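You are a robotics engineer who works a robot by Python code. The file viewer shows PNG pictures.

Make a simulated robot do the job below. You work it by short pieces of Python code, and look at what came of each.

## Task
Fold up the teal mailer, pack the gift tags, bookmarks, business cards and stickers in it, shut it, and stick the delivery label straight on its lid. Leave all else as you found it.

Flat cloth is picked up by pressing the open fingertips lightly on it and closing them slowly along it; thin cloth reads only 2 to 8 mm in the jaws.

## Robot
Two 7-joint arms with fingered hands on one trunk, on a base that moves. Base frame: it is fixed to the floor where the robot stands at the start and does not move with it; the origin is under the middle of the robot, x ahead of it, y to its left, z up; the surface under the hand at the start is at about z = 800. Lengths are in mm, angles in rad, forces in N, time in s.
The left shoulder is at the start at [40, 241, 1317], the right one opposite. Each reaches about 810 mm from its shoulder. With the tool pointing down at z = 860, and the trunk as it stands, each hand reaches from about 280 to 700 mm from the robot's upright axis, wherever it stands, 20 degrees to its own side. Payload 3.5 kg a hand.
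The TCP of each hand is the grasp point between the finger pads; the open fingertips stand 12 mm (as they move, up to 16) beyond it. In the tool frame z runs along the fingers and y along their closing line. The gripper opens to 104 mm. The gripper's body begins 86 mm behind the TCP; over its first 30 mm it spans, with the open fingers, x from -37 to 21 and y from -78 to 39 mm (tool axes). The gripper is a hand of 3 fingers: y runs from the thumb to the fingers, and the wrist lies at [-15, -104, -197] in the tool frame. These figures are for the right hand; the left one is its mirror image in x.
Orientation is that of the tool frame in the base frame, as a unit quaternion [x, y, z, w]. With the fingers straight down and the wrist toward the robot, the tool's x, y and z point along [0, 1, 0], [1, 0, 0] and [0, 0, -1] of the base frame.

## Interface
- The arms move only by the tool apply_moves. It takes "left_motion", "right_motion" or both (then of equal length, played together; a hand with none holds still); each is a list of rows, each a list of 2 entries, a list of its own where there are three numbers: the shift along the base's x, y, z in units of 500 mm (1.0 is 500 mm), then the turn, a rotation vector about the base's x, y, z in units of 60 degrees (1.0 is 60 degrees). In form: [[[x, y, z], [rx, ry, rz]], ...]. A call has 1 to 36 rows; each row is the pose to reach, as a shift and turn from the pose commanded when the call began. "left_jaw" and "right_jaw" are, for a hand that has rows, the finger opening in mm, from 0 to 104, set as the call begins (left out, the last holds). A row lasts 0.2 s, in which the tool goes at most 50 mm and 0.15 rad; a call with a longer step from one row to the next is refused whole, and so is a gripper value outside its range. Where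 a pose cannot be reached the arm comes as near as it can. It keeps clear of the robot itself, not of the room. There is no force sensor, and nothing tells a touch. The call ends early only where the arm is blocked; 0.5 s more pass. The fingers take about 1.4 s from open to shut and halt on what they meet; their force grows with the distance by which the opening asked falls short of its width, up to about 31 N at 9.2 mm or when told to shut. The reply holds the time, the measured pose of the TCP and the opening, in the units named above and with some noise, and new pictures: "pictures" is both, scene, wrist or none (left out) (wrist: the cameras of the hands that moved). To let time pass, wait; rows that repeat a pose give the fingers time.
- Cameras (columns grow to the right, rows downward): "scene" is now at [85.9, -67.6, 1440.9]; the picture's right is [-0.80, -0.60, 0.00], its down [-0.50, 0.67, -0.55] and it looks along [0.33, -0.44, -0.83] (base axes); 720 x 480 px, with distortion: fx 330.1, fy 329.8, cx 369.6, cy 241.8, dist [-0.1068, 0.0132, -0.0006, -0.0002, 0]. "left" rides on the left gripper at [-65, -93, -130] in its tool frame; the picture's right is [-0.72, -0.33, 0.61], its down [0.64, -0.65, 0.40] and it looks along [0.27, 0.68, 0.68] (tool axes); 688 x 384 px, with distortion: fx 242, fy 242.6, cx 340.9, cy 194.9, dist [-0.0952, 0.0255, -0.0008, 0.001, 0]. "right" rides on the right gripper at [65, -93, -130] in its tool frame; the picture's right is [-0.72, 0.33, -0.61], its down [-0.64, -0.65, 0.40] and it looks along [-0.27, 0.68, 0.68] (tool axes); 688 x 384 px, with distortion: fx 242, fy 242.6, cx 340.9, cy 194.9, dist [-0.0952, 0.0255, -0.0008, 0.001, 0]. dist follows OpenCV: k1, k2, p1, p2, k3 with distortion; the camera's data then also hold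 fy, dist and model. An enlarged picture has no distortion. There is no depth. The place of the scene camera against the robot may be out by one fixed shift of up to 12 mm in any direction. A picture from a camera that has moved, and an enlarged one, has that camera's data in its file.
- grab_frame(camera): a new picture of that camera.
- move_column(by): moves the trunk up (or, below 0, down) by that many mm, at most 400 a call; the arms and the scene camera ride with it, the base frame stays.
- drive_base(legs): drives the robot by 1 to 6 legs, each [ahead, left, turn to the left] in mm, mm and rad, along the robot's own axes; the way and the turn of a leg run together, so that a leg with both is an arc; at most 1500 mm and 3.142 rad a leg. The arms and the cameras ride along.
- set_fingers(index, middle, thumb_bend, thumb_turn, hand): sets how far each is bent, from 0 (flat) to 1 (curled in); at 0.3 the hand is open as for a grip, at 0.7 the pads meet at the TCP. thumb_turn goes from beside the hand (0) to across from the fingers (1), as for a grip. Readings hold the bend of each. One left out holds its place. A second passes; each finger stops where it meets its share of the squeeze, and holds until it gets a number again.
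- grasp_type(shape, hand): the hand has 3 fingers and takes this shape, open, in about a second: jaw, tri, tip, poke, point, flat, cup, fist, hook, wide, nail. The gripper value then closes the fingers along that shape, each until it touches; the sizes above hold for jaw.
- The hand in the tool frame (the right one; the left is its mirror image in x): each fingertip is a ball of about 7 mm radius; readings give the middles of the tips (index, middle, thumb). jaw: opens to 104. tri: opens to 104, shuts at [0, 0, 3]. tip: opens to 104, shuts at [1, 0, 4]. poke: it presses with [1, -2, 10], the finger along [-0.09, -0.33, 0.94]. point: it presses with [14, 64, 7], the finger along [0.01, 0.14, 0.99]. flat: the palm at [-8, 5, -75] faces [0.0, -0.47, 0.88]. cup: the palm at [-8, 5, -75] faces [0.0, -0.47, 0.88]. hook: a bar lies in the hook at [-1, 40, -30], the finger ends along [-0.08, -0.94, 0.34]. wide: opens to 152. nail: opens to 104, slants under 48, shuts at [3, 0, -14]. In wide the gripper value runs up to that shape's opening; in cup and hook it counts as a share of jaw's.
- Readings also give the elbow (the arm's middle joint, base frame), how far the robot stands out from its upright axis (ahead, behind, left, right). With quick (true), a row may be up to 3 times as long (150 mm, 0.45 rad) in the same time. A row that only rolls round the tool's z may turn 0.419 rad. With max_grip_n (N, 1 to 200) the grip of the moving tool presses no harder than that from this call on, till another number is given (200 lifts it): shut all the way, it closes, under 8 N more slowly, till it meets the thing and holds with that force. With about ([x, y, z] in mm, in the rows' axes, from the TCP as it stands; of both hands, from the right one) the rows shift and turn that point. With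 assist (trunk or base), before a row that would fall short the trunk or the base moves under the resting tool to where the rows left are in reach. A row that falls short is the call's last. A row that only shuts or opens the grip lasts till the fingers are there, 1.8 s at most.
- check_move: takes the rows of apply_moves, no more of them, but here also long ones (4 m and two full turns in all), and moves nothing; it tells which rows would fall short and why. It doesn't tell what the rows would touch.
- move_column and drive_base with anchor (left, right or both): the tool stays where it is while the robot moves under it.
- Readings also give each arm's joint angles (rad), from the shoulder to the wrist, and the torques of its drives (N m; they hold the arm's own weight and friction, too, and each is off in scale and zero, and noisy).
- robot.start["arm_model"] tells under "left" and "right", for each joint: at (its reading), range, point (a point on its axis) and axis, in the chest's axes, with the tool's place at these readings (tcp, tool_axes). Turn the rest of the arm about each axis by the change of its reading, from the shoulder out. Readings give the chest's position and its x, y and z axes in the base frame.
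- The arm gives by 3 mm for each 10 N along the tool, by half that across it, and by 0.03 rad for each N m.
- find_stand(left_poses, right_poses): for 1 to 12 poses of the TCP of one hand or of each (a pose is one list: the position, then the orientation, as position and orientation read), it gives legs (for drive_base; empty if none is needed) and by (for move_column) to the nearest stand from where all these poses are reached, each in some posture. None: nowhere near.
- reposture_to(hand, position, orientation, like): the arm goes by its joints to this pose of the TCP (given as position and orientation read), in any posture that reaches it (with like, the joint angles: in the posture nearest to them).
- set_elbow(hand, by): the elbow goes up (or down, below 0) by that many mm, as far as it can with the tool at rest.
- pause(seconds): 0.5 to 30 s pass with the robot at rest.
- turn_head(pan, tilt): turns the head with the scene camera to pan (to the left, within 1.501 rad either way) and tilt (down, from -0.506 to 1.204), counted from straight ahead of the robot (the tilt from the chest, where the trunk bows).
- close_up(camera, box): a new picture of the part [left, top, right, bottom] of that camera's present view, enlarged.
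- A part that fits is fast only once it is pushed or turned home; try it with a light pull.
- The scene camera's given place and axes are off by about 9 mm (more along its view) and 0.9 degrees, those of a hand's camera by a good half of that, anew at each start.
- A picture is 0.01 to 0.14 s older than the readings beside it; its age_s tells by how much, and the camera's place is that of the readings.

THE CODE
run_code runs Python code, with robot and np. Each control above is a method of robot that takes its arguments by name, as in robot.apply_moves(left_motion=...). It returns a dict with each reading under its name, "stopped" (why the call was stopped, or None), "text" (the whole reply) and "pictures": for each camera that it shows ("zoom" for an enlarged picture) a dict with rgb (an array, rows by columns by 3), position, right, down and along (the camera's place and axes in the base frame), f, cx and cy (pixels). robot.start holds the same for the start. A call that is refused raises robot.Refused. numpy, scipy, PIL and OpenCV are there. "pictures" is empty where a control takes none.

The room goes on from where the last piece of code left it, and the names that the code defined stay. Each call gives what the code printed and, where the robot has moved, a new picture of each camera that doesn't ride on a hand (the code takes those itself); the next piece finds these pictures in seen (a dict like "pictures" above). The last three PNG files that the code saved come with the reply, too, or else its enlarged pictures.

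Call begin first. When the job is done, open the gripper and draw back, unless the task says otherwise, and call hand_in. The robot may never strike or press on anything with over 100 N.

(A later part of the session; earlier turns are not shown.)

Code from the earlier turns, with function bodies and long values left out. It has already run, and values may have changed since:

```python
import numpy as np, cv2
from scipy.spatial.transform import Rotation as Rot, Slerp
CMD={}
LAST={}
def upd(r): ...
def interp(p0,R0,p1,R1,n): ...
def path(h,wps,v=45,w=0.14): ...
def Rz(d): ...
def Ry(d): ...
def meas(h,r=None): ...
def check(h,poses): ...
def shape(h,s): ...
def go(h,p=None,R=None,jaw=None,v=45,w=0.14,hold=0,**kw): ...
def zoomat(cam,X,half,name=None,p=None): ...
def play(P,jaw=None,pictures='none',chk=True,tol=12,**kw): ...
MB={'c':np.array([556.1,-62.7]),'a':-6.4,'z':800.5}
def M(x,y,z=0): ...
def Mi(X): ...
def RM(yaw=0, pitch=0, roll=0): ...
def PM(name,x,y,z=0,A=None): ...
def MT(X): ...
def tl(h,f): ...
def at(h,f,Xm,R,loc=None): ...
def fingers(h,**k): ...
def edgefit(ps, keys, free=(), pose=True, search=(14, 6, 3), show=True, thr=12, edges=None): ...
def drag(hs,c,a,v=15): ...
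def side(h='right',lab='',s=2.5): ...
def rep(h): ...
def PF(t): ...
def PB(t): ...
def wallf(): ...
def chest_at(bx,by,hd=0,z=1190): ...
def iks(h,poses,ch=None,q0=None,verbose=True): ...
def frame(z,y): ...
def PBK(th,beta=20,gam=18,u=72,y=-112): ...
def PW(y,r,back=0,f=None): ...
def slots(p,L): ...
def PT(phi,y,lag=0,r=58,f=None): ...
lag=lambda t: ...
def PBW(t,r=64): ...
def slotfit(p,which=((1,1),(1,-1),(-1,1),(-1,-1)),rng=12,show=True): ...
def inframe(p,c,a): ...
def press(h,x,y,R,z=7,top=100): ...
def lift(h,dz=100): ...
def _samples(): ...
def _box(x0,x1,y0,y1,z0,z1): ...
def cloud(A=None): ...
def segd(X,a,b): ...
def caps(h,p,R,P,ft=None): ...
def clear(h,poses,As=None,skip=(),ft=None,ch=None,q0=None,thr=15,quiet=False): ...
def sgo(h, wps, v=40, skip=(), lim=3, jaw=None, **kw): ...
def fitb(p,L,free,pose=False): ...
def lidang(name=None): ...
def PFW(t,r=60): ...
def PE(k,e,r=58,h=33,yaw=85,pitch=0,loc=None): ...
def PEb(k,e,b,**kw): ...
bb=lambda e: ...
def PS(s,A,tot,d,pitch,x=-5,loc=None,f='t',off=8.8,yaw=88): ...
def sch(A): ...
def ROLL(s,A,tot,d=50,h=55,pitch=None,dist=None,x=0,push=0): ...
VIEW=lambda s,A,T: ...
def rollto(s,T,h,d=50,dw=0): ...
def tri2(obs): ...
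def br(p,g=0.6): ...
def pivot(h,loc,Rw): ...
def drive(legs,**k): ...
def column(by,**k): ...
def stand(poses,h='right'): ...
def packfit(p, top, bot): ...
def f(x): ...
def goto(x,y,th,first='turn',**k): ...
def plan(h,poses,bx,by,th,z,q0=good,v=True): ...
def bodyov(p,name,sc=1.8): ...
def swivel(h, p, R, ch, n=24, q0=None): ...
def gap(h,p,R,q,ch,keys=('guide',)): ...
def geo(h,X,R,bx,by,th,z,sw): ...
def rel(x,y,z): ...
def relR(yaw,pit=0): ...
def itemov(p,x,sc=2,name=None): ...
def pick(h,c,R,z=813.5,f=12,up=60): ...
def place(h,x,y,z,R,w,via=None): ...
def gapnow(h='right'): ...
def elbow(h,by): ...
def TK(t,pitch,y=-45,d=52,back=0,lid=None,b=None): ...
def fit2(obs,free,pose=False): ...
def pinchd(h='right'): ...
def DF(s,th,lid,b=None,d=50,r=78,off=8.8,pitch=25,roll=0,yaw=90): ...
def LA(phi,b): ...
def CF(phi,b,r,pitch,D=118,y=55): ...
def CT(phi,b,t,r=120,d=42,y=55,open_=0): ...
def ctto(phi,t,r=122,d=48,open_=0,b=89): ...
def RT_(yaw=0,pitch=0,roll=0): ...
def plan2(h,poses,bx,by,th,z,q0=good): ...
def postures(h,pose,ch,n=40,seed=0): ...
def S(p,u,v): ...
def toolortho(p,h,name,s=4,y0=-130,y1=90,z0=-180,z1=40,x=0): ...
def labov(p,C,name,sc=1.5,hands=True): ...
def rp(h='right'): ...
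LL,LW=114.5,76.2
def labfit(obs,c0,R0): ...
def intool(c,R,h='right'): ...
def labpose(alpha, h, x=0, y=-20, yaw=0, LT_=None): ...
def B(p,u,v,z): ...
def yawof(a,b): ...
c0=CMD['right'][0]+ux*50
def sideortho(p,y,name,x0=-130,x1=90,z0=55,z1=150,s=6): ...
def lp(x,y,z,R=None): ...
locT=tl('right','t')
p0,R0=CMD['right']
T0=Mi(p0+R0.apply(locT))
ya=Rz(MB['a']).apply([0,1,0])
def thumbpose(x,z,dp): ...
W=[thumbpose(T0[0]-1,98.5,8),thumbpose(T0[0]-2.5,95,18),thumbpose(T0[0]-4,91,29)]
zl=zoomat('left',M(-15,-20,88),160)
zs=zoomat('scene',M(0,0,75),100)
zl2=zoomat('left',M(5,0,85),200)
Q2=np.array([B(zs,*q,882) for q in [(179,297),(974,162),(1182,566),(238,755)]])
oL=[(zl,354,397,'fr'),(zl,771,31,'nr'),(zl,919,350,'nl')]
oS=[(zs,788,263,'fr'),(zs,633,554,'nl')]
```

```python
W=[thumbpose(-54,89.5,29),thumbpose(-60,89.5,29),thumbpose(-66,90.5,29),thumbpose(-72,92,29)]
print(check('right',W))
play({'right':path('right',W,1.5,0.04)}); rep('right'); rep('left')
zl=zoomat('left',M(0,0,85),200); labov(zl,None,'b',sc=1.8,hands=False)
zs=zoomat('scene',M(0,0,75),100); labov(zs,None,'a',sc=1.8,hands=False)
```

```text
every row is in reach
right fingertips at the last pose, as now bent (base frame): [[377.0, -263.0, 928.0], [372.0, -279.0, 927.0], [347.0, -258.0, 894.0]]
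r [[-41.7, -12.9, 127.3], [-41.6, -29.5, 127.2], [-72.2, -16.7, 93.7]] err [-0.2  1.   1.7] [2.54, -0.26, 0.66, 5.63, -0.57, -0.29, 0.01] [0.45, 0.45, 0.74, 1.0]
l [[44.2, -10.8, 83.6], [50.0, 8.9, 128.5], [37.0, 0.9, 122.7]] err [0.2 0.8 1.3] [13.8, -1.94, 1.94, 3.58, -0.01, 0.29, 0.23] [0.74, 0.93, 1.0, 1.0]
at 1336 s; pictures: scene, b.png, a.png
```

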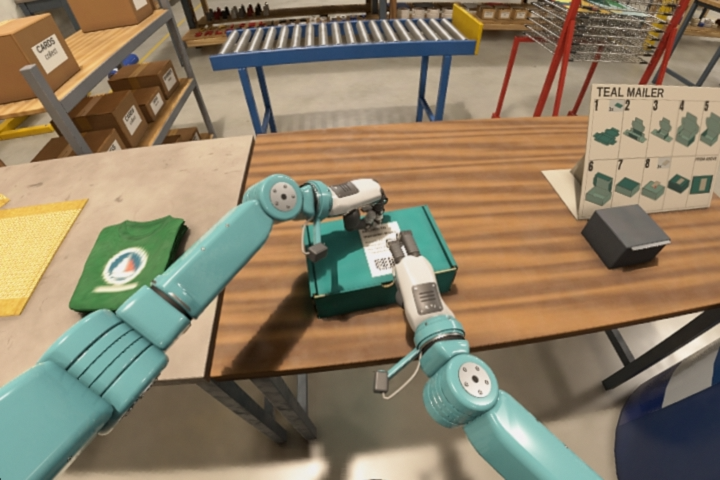

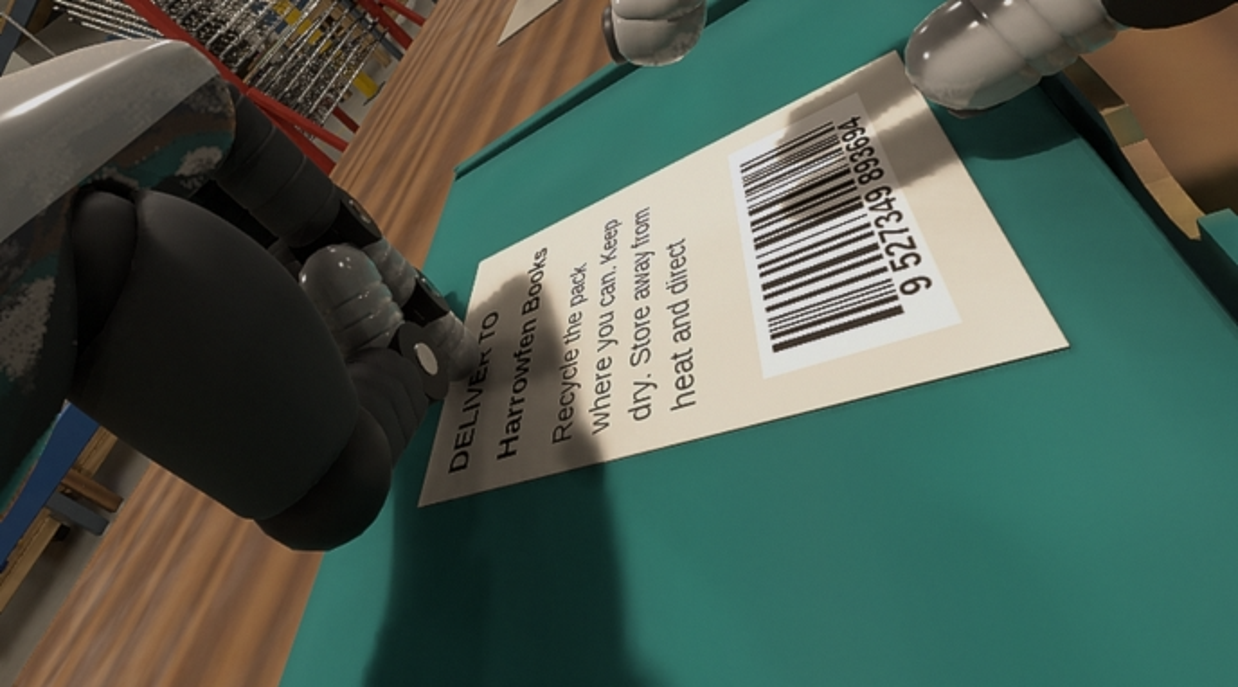

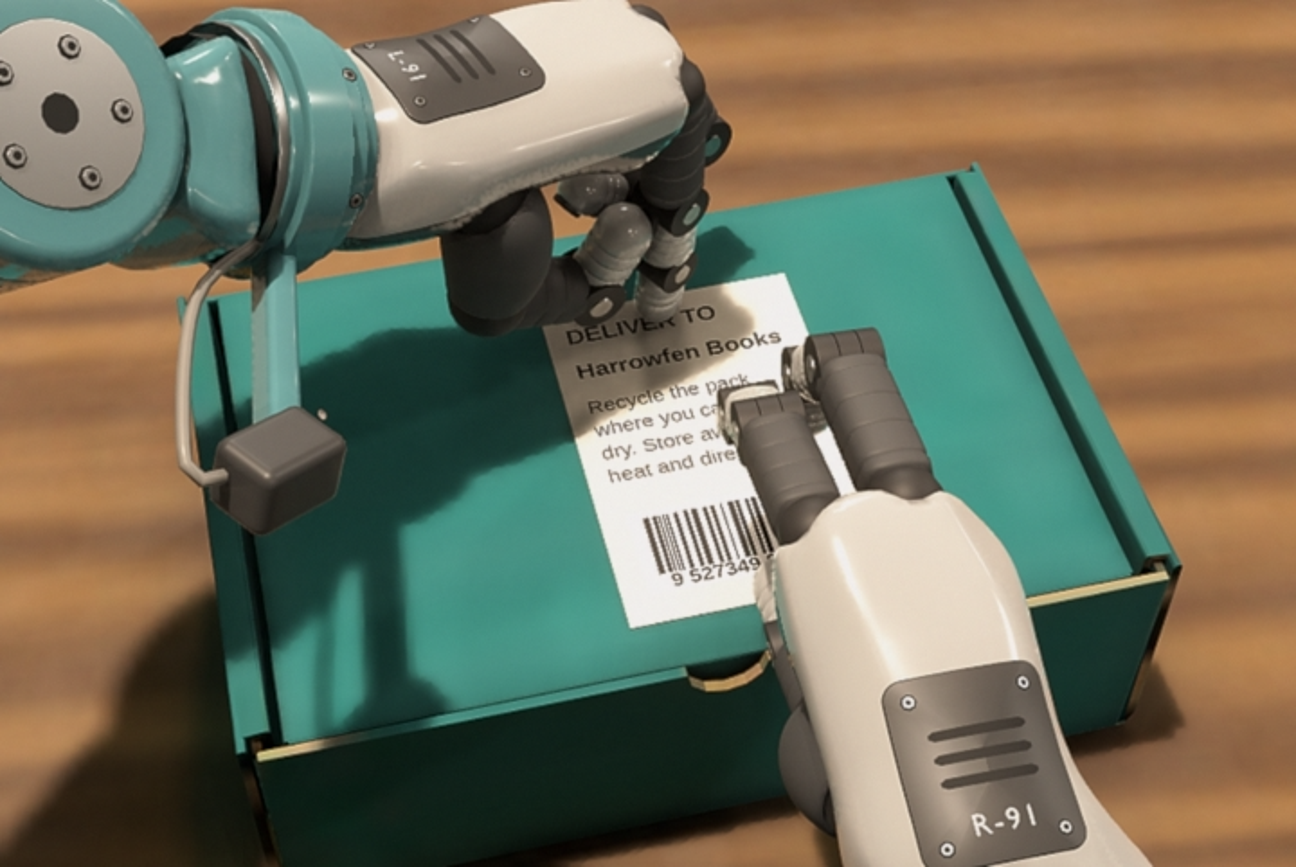

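```python
def quad(Q,nm):
    Q=np.array(Q); m=Mi(Q); print(nm,m[:,:2].round(1).tolist(),'c',m.mean(0)[:2].round(1),'yaws',np.round([yawof(Q[1],Q[0])-90,yawof(Q[2],Q[3])-90,yawof(Q[3],Q[0]),yawof(Q[2],Q[1])],2))
quad([B(zl,*q,z) for q,z in[((419,506),880.5),((481,260),880.5),((897,50),879),((1070,346),879)]],'label L')
c,R=labfit([(zl,419,506,'fl'),(zl,481,260,'fr'),(zl,897,50,'nr'),(zl,1070,346,'nl')],c0,Rz(5)); print(Mi(c))
a_,b_,d_=B(zs,784,272,880.5),B(zs,631,628,879),B(zs,544,329,880.3); print(Mi(np.array([a_,b_,d_])).round(1),yawof(b_,d_))
quad([B(zs,*q,z) for q,z in [((217,298),880.5),((946,176),880.5),((1131,572),878),((284,742),878)]],'lid')
```

```text
label L [[51.2, 21.4], [51.9, -54.2], [-60.8, -51.7], [-61.4, 21.8]] c [ -4.8 -15.7] yaws [6.   5.95 5.26 4.19]
label c [ 487.2 -101.3  877.3] yaw,pitch(down+),roll [ 5.87 -1.75 -0.18] res [0.16 0.2  0.1  0.06]
[ -3.716 -18.408  75.341]
[[ 50.7 -53.8  78.5]
 [-65.1  20.9  77. ]
 [ 44.6  21.8  78.3]] 5.907458923310919
lid [[79.7, 115.2], [79.8, -115.2], [-77.4, -114.5], [-78.4, 114.6]] c [0.9 0. ] yaws [5.47 5.7  5.66 5.17]
at 1336 s; pictures: none, as the robot has not moved
```

```python
p,R=CMD['right']; Qm=Rz(MB['a'])
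go('right',p+Qm.apply([-8,0,25]),R,v=8); go('right',p+Qm.apply([-15,-110,60]),R,v=25)
def labmeas(name='a'):
    zs=zoomat('scene',M(0,0,75),100); labov(zs,None,name,sc=1.8,hands=False); return zs
zs0=labmeas('b')
go('left',*lp(53.5,-21,84.3),v=1); rep('left')
go('left',*lp(57,-23,84.3),v=1); rep('left')
zs=labmeas('a')
```

```text
l [[49.0, -12.9, 84.6], [54.3, 7.1, 128.8], [41.2, -0.8, 124.1]] err [0.6 0.6 1.3] [14.71, -1.69, 2.6, 3.6, 0.21, 0.4, 0.23] [0.74, 0.93, 1.0, 1.0]
l [[50.5, -13.7, 85.6], [56.8, 4.8, 129.4], [43.7, -3.1, 124.7]] err [-0.3  0.4  1.9] [14.25, -1.01, 2.3, 3.89, 0.05, 0.36, 0.26] [0.74, 0.93, 1.0, 1.0]
at 1341 s; pictures: scene, b.png, a.png
```

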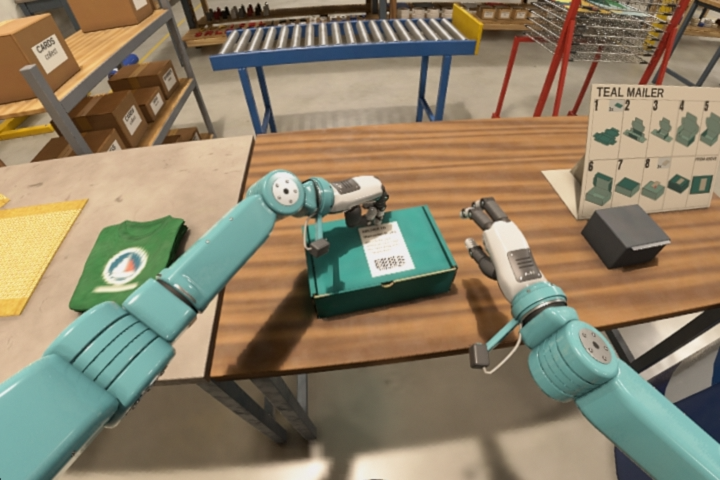

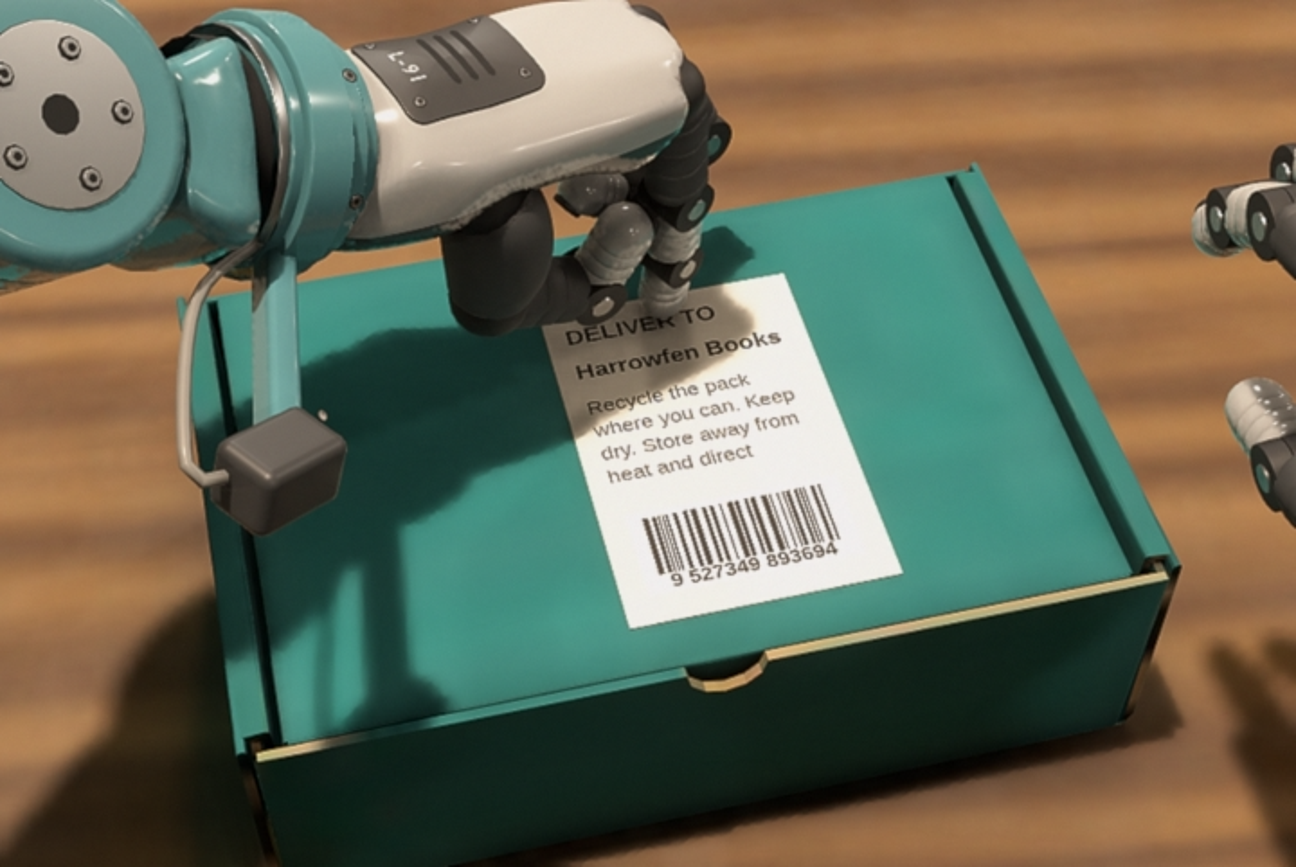

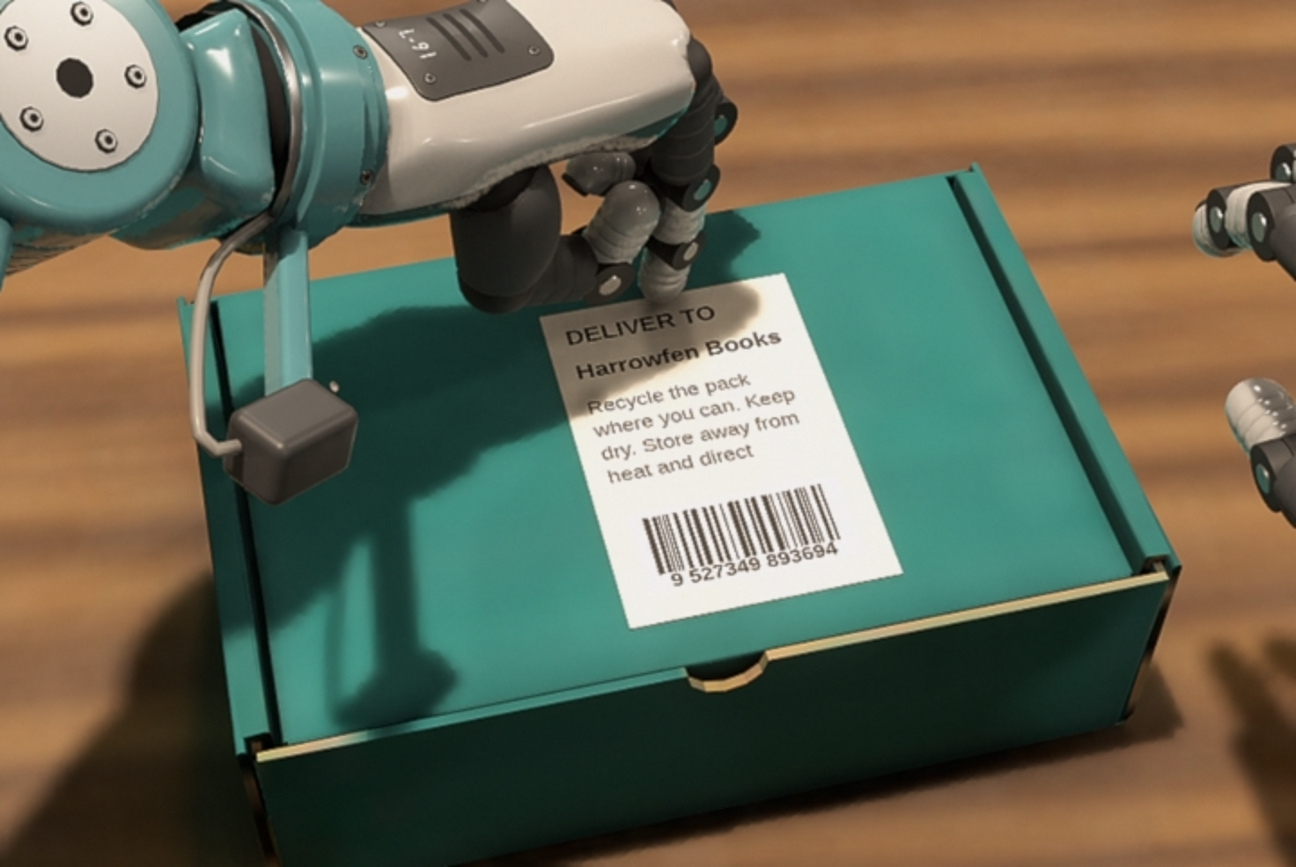

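```python
quad([B(zs,*q,z) for q,z in [((539,317),880.5),((784,272),880.5),((903,573),879),((631,628),879)]],'label')
p,R=CMD['left']; go('left',p+np.array([0,0,30]),R,v=8)
sgo('left',[lp(40,120,200),(rel(450,300,1080),relR(-30,40))],v=35)
shape('right','jaw')
RP=RM(15,8)
def pp(x,y,z): return M(x,y,z)-RP.apply([-2,0,0]),RP
w=[pp(-20,-70,170),pp(-6,-16.5,120)]
print(check('right',w+[pp(-6,-16.5,88),pp(38,10,88),pp(-50,10,88),pp(-50,-43,88)]))
go('right',*CMD['right'],jaw=0,hold=3,max_grip_n=200)
sgo('right',w,v=25); gapnow('right'); print(LAST['right_fingertips'])
for z in (100,95,92,90.5,89,87.5):
    go('right',*pp(-6,-16.5,z),v=6 if z>94 else 2); print(z,end=' '); rep('right')
```

```text
label [[49.7, 22.2], [50.9, -53.9], [-64.3, -54.5], [-65.0, 20.9]] c [ -7.2 -16.3] yaws [6.33 5.99 6.14 5.73]
right hand would fall short: row 1, 2, 3, 4, 5, 6 (row 1: joint 5 at its end (1 is at the shoulder); short by 58.0 mm and 0.524 rad; another posture of the arm reaches the last pose; with assist the robot looks for a place from which the rows are in reach)
right fingertips at the last pose, as now bent (base frame): [[416.0, -282.0, 895.0], [419.0, -299.0, 894.0], [307.0, -285.0, 880.0]]
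Traceback (most recent call last):
  File "code265", line 10, in <module>
    sgo('right',w,v=25); gapnow('right'); print(LAST['right_fingertips'])
    ~~~^^^^^^^^^^^^^^^^
Short: not moved: right hand would fall short: row 3, 4, 5, 6, 7, 8, 9 (row 3: joint 5 at its end (1 is at the shoulder); short by 13.0 mm and 0.122 rad; another posture of the arm reaches the last pose; with assist the robot looks for a place from which the rows are in reach) |
at 1352 s; pictures: scene
```

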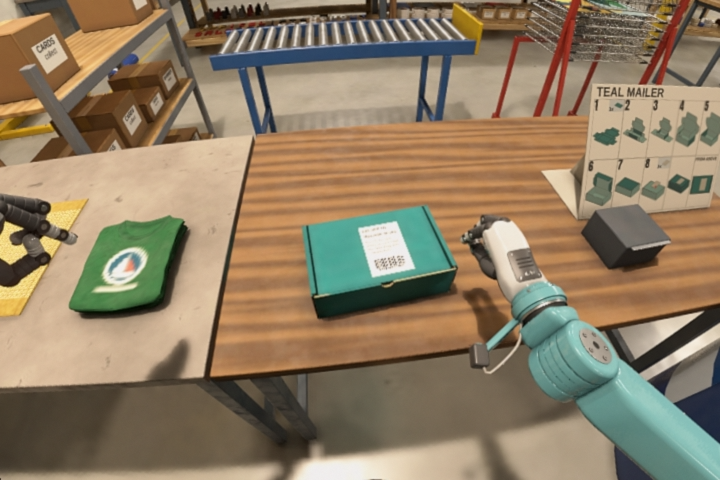

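```python
sgo('right',[(rel(450,-300,1010),relR(5,60))],v=30); gapnow('right')
shape('left','jaw'); go('left',*CMD['left'],jaw=0,hold=3,max_grip_n=200)
RP=RM(-50,8)
def pp(x,y,z): return M(x,y,z)-RP.apply([2,0,0]),RP
w=[pp(-10,100,210),pp(-7,-16.5,120)]
allp=w+[pp(-7,-16.5,86),pp(38,10,86),pp(38,-43,86),pp(-52,10,86),pp(-52,-43,86)]
print(check('left',allp)); iks('left',allp)
sgo('left',w,v=30); gapnow('left'); print(LAST['left_fingertips'])
for z in (100,95,92,90,88,86):
    go('left',*pp(-7,-16.5,z),v=6 if z>94 else 2); print(z,end=' '); rep('left')
    if LAST['left_joint torques'][0]<9.5: break
zs=labmeas('a')
```

```text
gap (356, 'mid2') S [  10. -249. 1218.] E [ -82. -443. 1003.] W [ 178. -341. 1019.] q [-0.43  0.68  0.09  2.35  2.24  0.32 -1.66]
every row is in reach
left fingertips at the last pose, as now bent (base frame): [[353.0, -294.0, 886.0], [366.0, -287.0, 886.0], [357.0, -287.0, 888.0]]
l e 36.7 margin 0.03 j1 [-1.12  2.54  1.07  1.92  1.05 -0.45  0.91] elb [ 243.  390. 1291.] wr [ 367.  159. 1192.]
l e 165.4 margin 0.03 j2 [-1.12  2.54  0.92  2.01  0.42 -0.3   1.53] elb [ 243.  392. 1287.] wr [ 343.  168. 1151.]
l e 182.2 margin 0.03 j2 [-1.12  2.54  0.87  2.02  0.28 -0.29  1.65] elb [ 243.  393. 1286.] wr [ 340.  176. 1136.]
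l e 175.6 margin 0.03 j1 [-1.12  2.54  0.85  1.93  0.3  -0.25  1.62] elb [ 243.  393. 1285.] wr [ 362.  189. 1135.]
l e 216.1 margin 0.03 j2 [-1.12  2.54  0.89  1.96  0.29 -0.26  1.65] elb [ 243.  392. 1286.] wr [ 356.  179. 1144.]
l e 151.3 margin 0.03 j2 [-1.12  2.54  0.84  2.09  0.27 -0.34  1.68] elb [ 243.  393. 1285.] wr [ 320.  174. 1129.]
l e 193.3 margin 0.03 j2 [-1.12  2.54  0.88  2.1   0.27 -0.33  1.69] elb [ 243.  392. 1286.] wr [ 318.  166. 1139.]
gap (469, 'idx1') S [  -6.  232. 1218.] E [ 241.  224. 1043.] W [ 401.    3. 1105.] q [ 1.02  0.03 -1.01  1.4   0.59 -1.1   0.26]
[[-5.8, 1.4, 3.2], [10.3, 1.7, 3.3], [0.9, -0.4, 1.1]]
100 l [[-12.4, -21.5, 98.5], [0.2, -11.4, 98.4], [-8.6, -15.6, 100.3]] err [-0.6  1.4  1.4] [13.17, -2.32, 3.34, 4.04, -0.24, 0.68, 0.2] [0.71, 0.72, 0.75, 1.0]
95 l [[-10.4, -23.1, 92.6], [2.1, -13.0, 92.5], [-6.6, -17.2, 94.5]] err [ 1.4 -0.2  0.6] [13.58, -2.71, 3.38, 3.79, -0.26, 0.67, 0.25] [0.71, 0.72, 0.75, 1.0]
92 l [[-11.9, -23.4, 90.3], [0.7, -13.4, 90.3], [-8.1, -17.5, 92.2]] err [-0.1 -0.5  1.3] [13.18, -2.99, 3.16, 4.08, -0.26, 0.65, 0.29] [0.71, 0.72, 0.75, 1.0]
90 l [[-10.3, -23.5, 89.5], [2.3, -13.4, 89.5], [-6.5, -17.6, 91.4]] err [ 1.5 -0.6  2.5] [13.35, -3.41, 3.21, 3.72, -0.26, 0.66, 0.22] [0.71, 0.72, 0.75, 1.0]
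88 l [[-11.3, -24.9, 86.0], [1.2, -14.9, 86.0], [-7.5, -19.1, 87.9]] err [ 0.5 -2.   1. ] [13.83, -3.24, 2.97, 3.92, -0.24, 0.65, 0.28] [0.71, 0.72, 0.75, 1.0]
86 l [[-11.6, -22.9, 85.1], [1.0, -12.9, 85.1], [-7.8, -17.1, 87.0]] err [ 0.2 -0.   2.1] [12.74, -2.71, 2.94, 3.49, -0.26, 0.49, 0.29] [0.71, 0.72, 0.75, 1.0]
at 1367 s; pictures: scene, a.png
```

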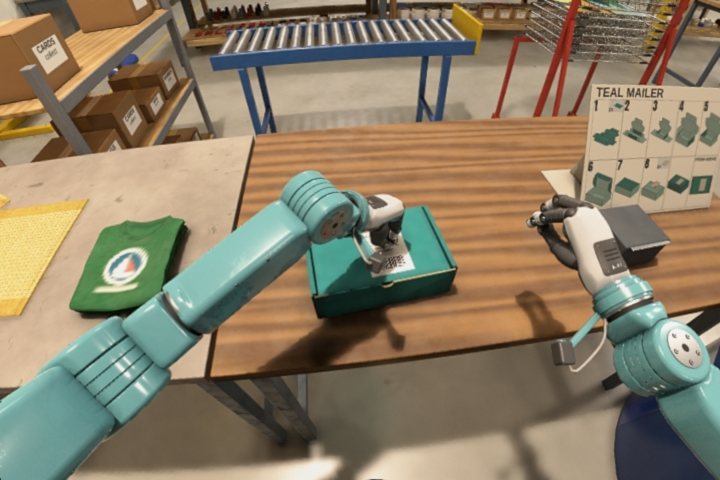

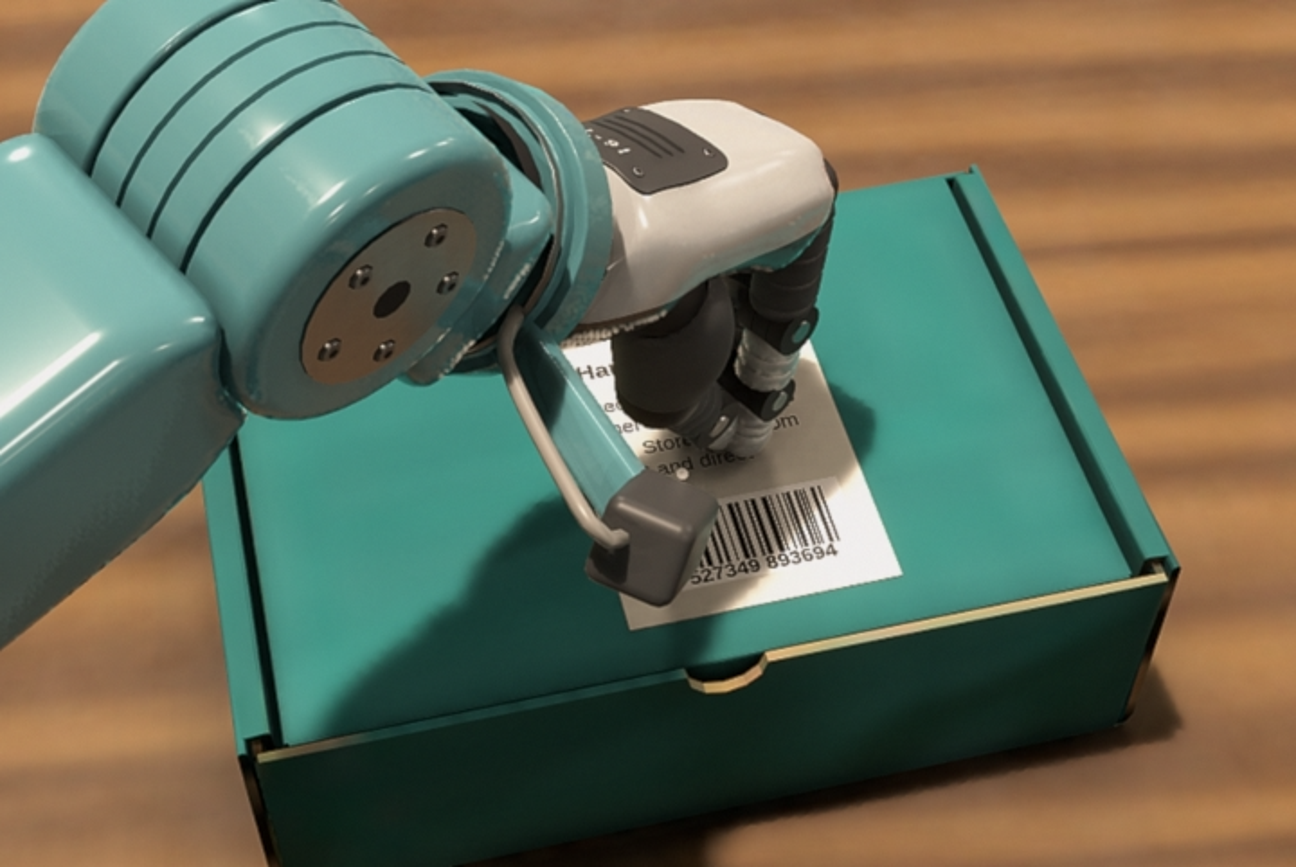

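```python
for z in (84.5,83,81.5,80):
    go('left',*pp(-7,-16.5,z),v=2); print(z,end=' '); rep('left')
    if LAST['left_joint torques'][0]<10.0: break
upd(robot.pause(seconds=1.5)); rep('left')
zs=labmeas('a')
```

```text
84.5 l [[-11.5, -23.1, 84.8], [1.1, -13.1, 84.8], [-7.7, -17.2, 86.7]] err [ 0.3 -0.2  3.3] [11.31, -2.63, 2.05, 2.74, -0.19, 0.25, 0.29] [0.71, 0.72, 0.75, 1.0]
83 l [[-11.3, -23.3, 84.6], [-0.7, -11.9, 84.8], [-7.5, -17.4, 86.5]] err [ 0.5 -0.3  4.6] [10.53, -2.47, 1.7, 2.49, -0.19, 0.2, 0.22] [0.71, 0.72, 0.75, 1.0]
81.5 l [[-10.1, -23.0, 84.2], [0.5, -11.7, 84.4], [-6.3, -17.1, 86.1]] err [ 1.7 -0.1  5.7] [9.76, -2.01, 1.28, 1.93, -0.11, 0.07, 0.19] [0.71, 0.72, 0.75, 1.0]
l [[-9.7, -23.2, 83.5], [1.7, -10.7, 85.5], [-6.3, -17.2, 86.0]] err [ 1.7 -0.2  5.6] [9.76, -2.26, 0.46, 1.47, -0.05, 0.02, 0.31] [0.71, 0.72, 0.75, 1.0]
at 1369 s; pictures: scene, a.png
```

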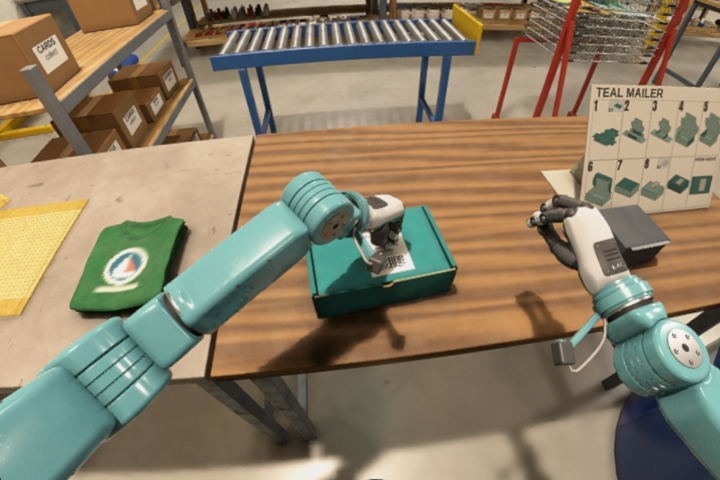

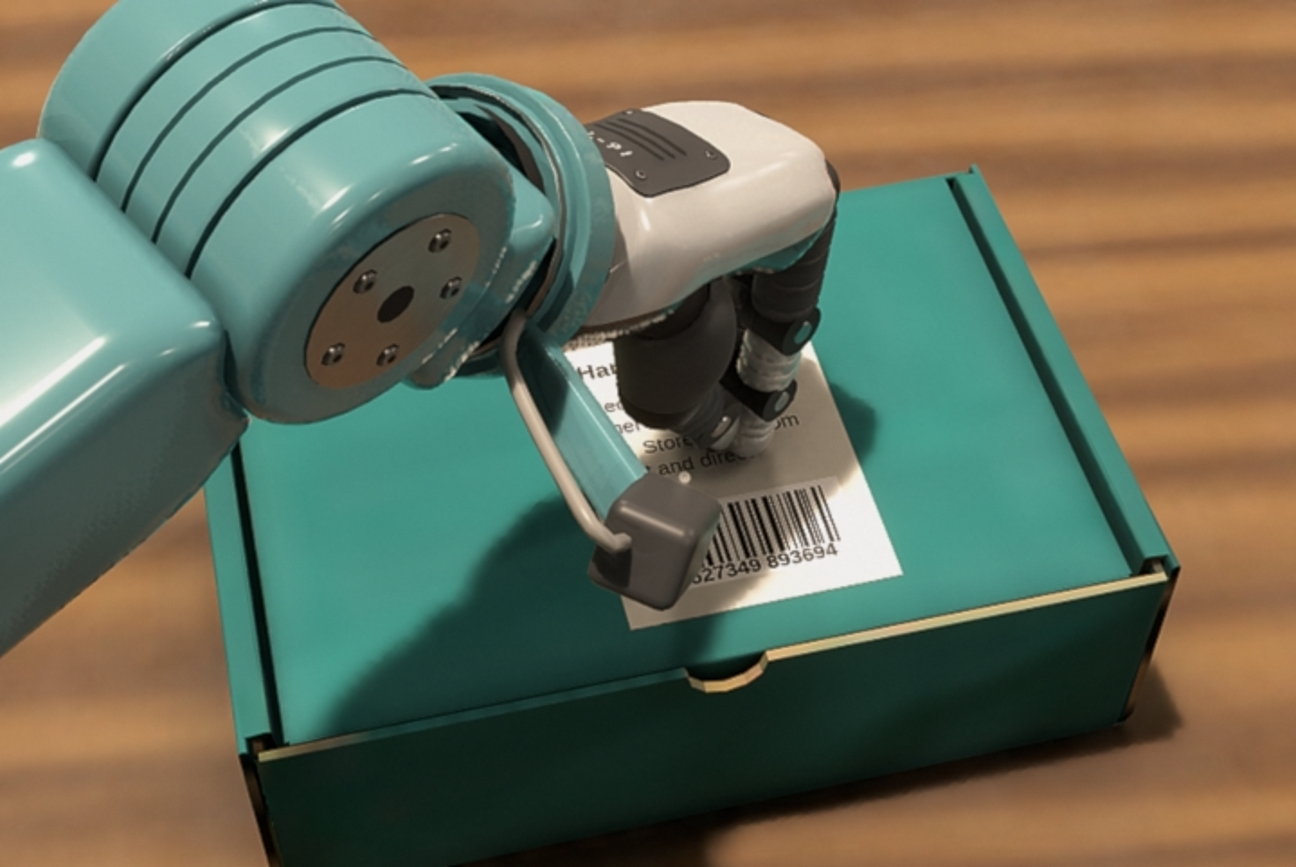

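```python
cur=(-7,-16.5)
pts=[(15,-16.3),(37,-16.3),(37,9),(37,-41.5),(15,-41.5),(15,9),(-7,9),(-7,-41.5),(-29,-41.5),(-29,-16.3),(-29,9),(-51,9),(-51,-16.3),(-51,-41.5)]
for x,y in pts:
    dz=0.024*(x+7)
    P=path('left',[pp(*cur,96)],6)
    P+=interp(*P[-1],*pp(x,y,96),3); P+=interp(*P[-1],*pp(x,y,89+dz),2); P+=interp(*P[-1],*pp(x,y,81.8+dz),3); P+=[P[-1]]*3
    play({'left':P}); cur=(x,y); print((x,y),LAST['left_joint torques'],Rz(-MB['a']).apply(meas('left')[0]-CMD['left'][0]).round(1))
go('left',*pp(*cur,100),v=6); go('left',*pp(*cur,130),v=15)
sgo('left',[pp(-10,100,210),(rel(480,260,1050),relR(-30,30))],v=35)
zs=labmeas('a')
```

```text
(15, -16.3) [10.77, -1.83, 1.28, 1.75, -0.04, 0.01, 0.27] [0.3 0.5 5.5]
(37, -16.3) [10.6, -1.26, 1.13, 2.06, -0.18, -0.08, 0.2] [ 0.9 -1.4  5.5]
(37, 9) [11.37, -1.86, 1.3, 2.14, -0.14, 0.13, 0.2] [-0.5 -1.   5.5]
(37, -41.5) [11.33, -0.76, 1.39, 1.17, -0.11, -0.18, 0.23] [-0.3 -0.3  6.1]
(15, -41.5) [11.88, -1.26, 2.29, 1.38, -0.07, 0.09, 0.31] [1.4 0.2 5.5]
(15, 9) [11.82, -0.74, 2.88, 1.28, -0.1, 0.06, 0.25] [0.3 1.  6.3]
(-7, 9) [10.57, 0.44, 2.16, 1.85, 0.18, -0.29, 0.3] [ 0.2 -0.8  5.7]
(-7, -41.5) [10.98, -1.32, 2.38, 1.29, -0.16, 0.09, 0.29] [-0.   0.9  4.6]
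(-29, -41.5) [11.13, 0.06, 2.19, 0.77, -0.18, -0.3, 0.22] [-0.3  0.5  6.4]
(-29, -16.3) [10.67, -1.46, 1.74, 1.53, 0.12, -0.07, 0.34] [1.4 0.3 6.1]
(-29, 9) [11.15, -0.36, 2.69, 1.59, -0.08, 0.1, 0.27] [1.3 0.2 5.6]
(-51, 9) [10.58, -0.26, 2.22, 1.06, -0.03, 0.09, 0.28] [ 0.3 -0.4  4.2]
(-51, -16.3) [10.65, -1.04, 2.44, 1.54, 0.01, 0.03, 0.31] [ 1.1 -0.9  6.4]
(-51, -41.5) [11.06, -1.24, 2.83, 1.39, -0.08, 0.09, 0.33] [-0.7  0.4  5.2]
at 1415 s; pictures: scene, a.png
```

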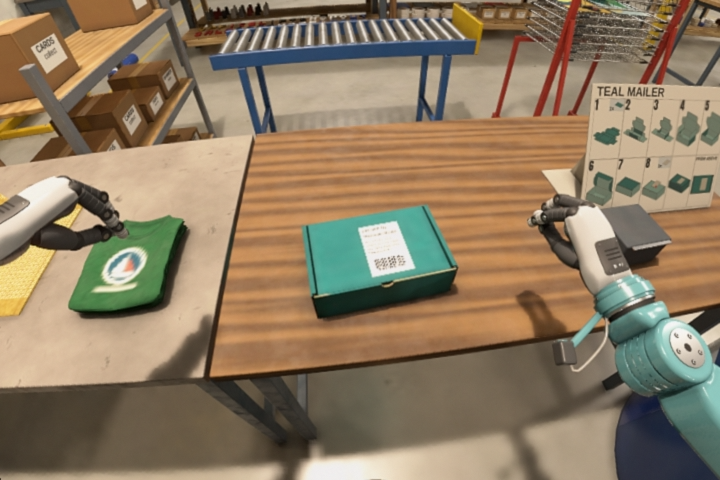

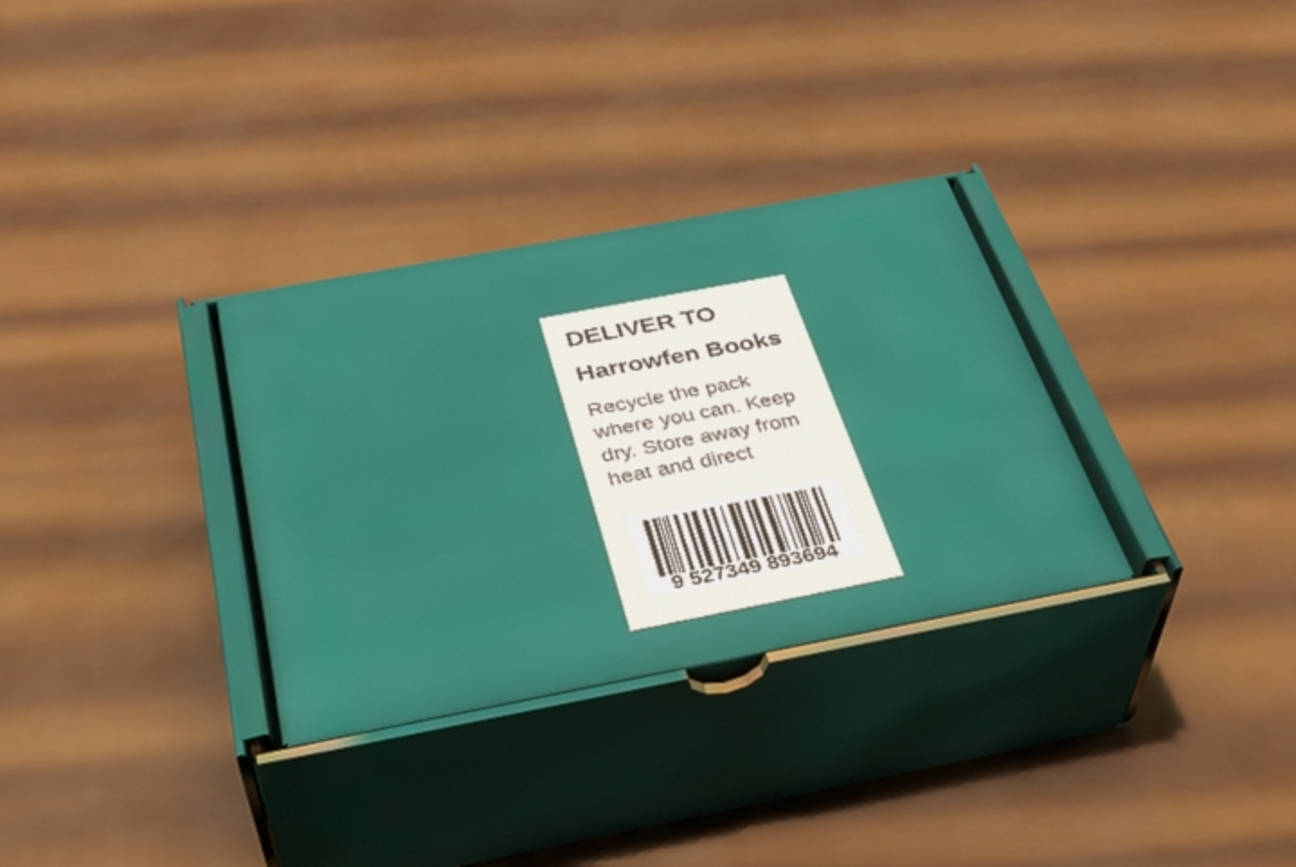

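```python
zs1=zs
shape('left','point'); locP=tl('left','i'); print(LAST['left_fingertips'])
RQ=RM(-55,17)
def qp_(x,y,z): return M(x,y,z)-RQ.apply(locP),RQ
w=[qp_(0,80,210),qp_(-7,-16.3,115)]
print(check('left',w+[qp_(-7,-16.3,82),qp_(5,-23,82)])); clear('left',path('left',w+[qp_(-7,-16.3,83)],20),thr=35)
sgo('left',w,v=30); rep('left')
t0=None
for z in (100,92,88,86,84.5,83,81.5,80):
    go('left',*qp_(-7,-16.3,z),v=6 if z>90 else 2); print(z,end=' '); rep('left')
    if z==92: t0=LAST['left_joint torques'][5]
    if t0 is not None and LAST['left_joint torques'][5]<t0-0.5: break
zq=z; zs2=labmeas('a')
```

```text
[[-12.8, 62.1, 0.8], [8.5, -6.8, -55.4], [-20.0, 39.9, -21.2]]
every row is in reach
left fingertips at the last pose, as now bent (base frame): [[419.0, -286.0, 885.0], [414.0, -201.0, 919.0], [403.0, -262.0, 901.0]]
left ik err 0.0 margin 0.24 close: [('idx2', 'lid', 0, 20), ('thb2', 'lid', 14, 20), ('thb1', 'lid', 19, 20), ('mid1', 'lid', 22, 20), ('mid2', 'lid', 25, 20), ('thb1', 't', 28, 20), ('thb1', 'f', 33, 20), ('thb2', 't', 33, 20)]
l [[-7.9, -14.7, 112.5], [-36.1, 66.3, 151.2], [-31.8, 12.7, 133.8]] err [-0.   0.5  1.1] [12.1, 0.42, 5.28, 3.07, -0.41, 0.67, 0.34] [0.29, 1.0, 0.98, 0.87]
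100 l [[-7.3, -13.3, 97.9], [-35.5, 67.6, 136.6], [-31.2, 14.0, 119.2]] err [0.6 1.9 1.5] [12.93, -0.75, 5.18, 2.55, -0.33, 0.73, 0.27] [0.29, 1.0, 0.98, 0.87]
92 l [[-8.3, -14.6, 89.6], [-36.5, 66.4, 128.3], [-32.2, 12.8, 110.9]] err [-0.4  0.6  1.2] [12.99, -0.66, 5.08, 2.53, -0.39, 0.73, 0.37] [0.29, 1.0, 0.98, 0.87]
88 l [[-7.6, -14.7, 85.1], [-35.8, 66.3, 123.8], [-31.5, 12.7, 106.4]] err [0.3 0.5 0.7] [12.88, -0.19, 4.81, 2.79, -0.36, 0.68, 0.36] [0.29, 1.0, 0.98, 0.87]
86 l [[-8.3, -15.9, 84.8], [-36.5, 65.0, 123.5], [-32.2, 11.4, 106.1]] err [-0.4 -0.7  2.4] [12.44, -0.74, 5.17, 2.87, -0.29, 0.8, 0.29] [0.29, 1.0, 0.98, 0.87]
84.5 l [[-7.4, -15.6, 83.0], [-35.6, 65.4, 121.7], [-31.3, 11.8, 104.3]] err [ 0.5 -0.4  2.1] [12.78, -0.68, 5.37, 2.74, -0.37, 0.74, 0.29] [0.29, 1.0, 0.98, 0.87]
83 l [[-8.5, -14.9, 81.5], [-36.6, 66.2, 120.0], [-32.4, 12.5, 102.7]] err [-0.5  0.3  2. ] [12.26, 0.3, 4.88, 2.87, -0.24, 0.6, 0.27] [0.29, 1.0, 0.98, 0.87]
81.5 l [[-9.1, -16.9, 84.8], [-37.0, 66.5, 118.2], [-32.8, 12.9, 100.6]] err [-0.9  0.8  1.5] [12.68, -0.3, 4.74, 3.2, -0.28, 0.57, 0.29] [0.29, 1.0, 0.98, 0.87]
80 l [[-7.6, -15.7, 84.0], [-36.7, 67.7, 117.6], [-32.5, 14.0, 100.2]] err [-0.5  1.8  2.5] [12.39, -0.35, 4.82, 2.9, -0.33, 0.64, 0.22] [0.28, 1.0, 0.98, 0.87]
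at 1425 s; pictures: scene, a.png
```

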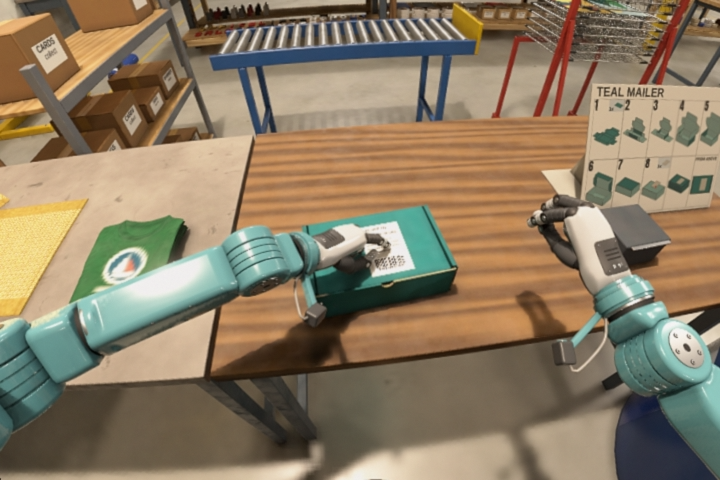

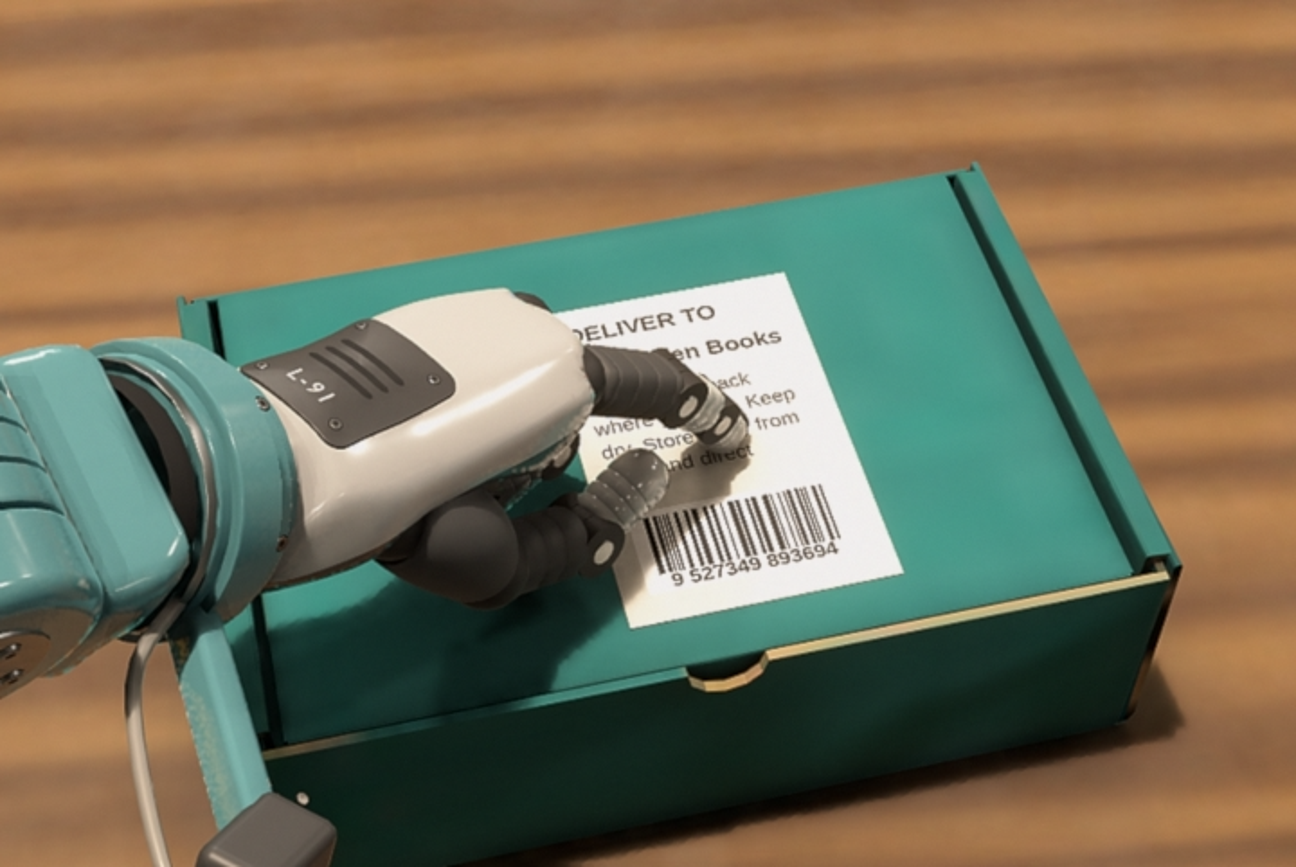

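```python
go('left',*qp_(-7,-16.3,78.5),v=2); rep('left')
go('left',*qp_(-2,-19.5,78.5),v=1.5); rep('left')
go('left',*qp_(3.5,-22.5,78.7),v=1.5); rep('left')
zs3=labmeas('a')
```

```text
l [[-6.7, -17.3, 82.1], [-35.9, 66.1, 115.5], [-31.6, 12.5, 98.2]] err [0.4 0.2 2. ] [12.16, 0.18, 4.05, 2.47, -0.33, 0.47, 0.22] [0.28, 1.0, 0.98, 0.87]
l [[-3.9, -18.9, 82.1], [-32.2, 63.8, 115.9], [-28.0, 10.1, 98.7]] err [-1.1  1.1  2.4] [12.62, -0.37, 4.42, 1.49, -0.41, 0.26, 0.26] [0.3, 1.0, 0.98, 0.87]
l [[1.9, -23.1, 82.7], [-26.4, 60.9, 115.8], [-22.2, 7.2, 98.7]] err [-0.7  1.   2.2] [12.38, 0.04, 3.69, 1.82, -0.34, 0.2, 0.2] [0.29, 1.0, 0.98, 0.87]
at 1428 s; pictures: scene, a.png
```

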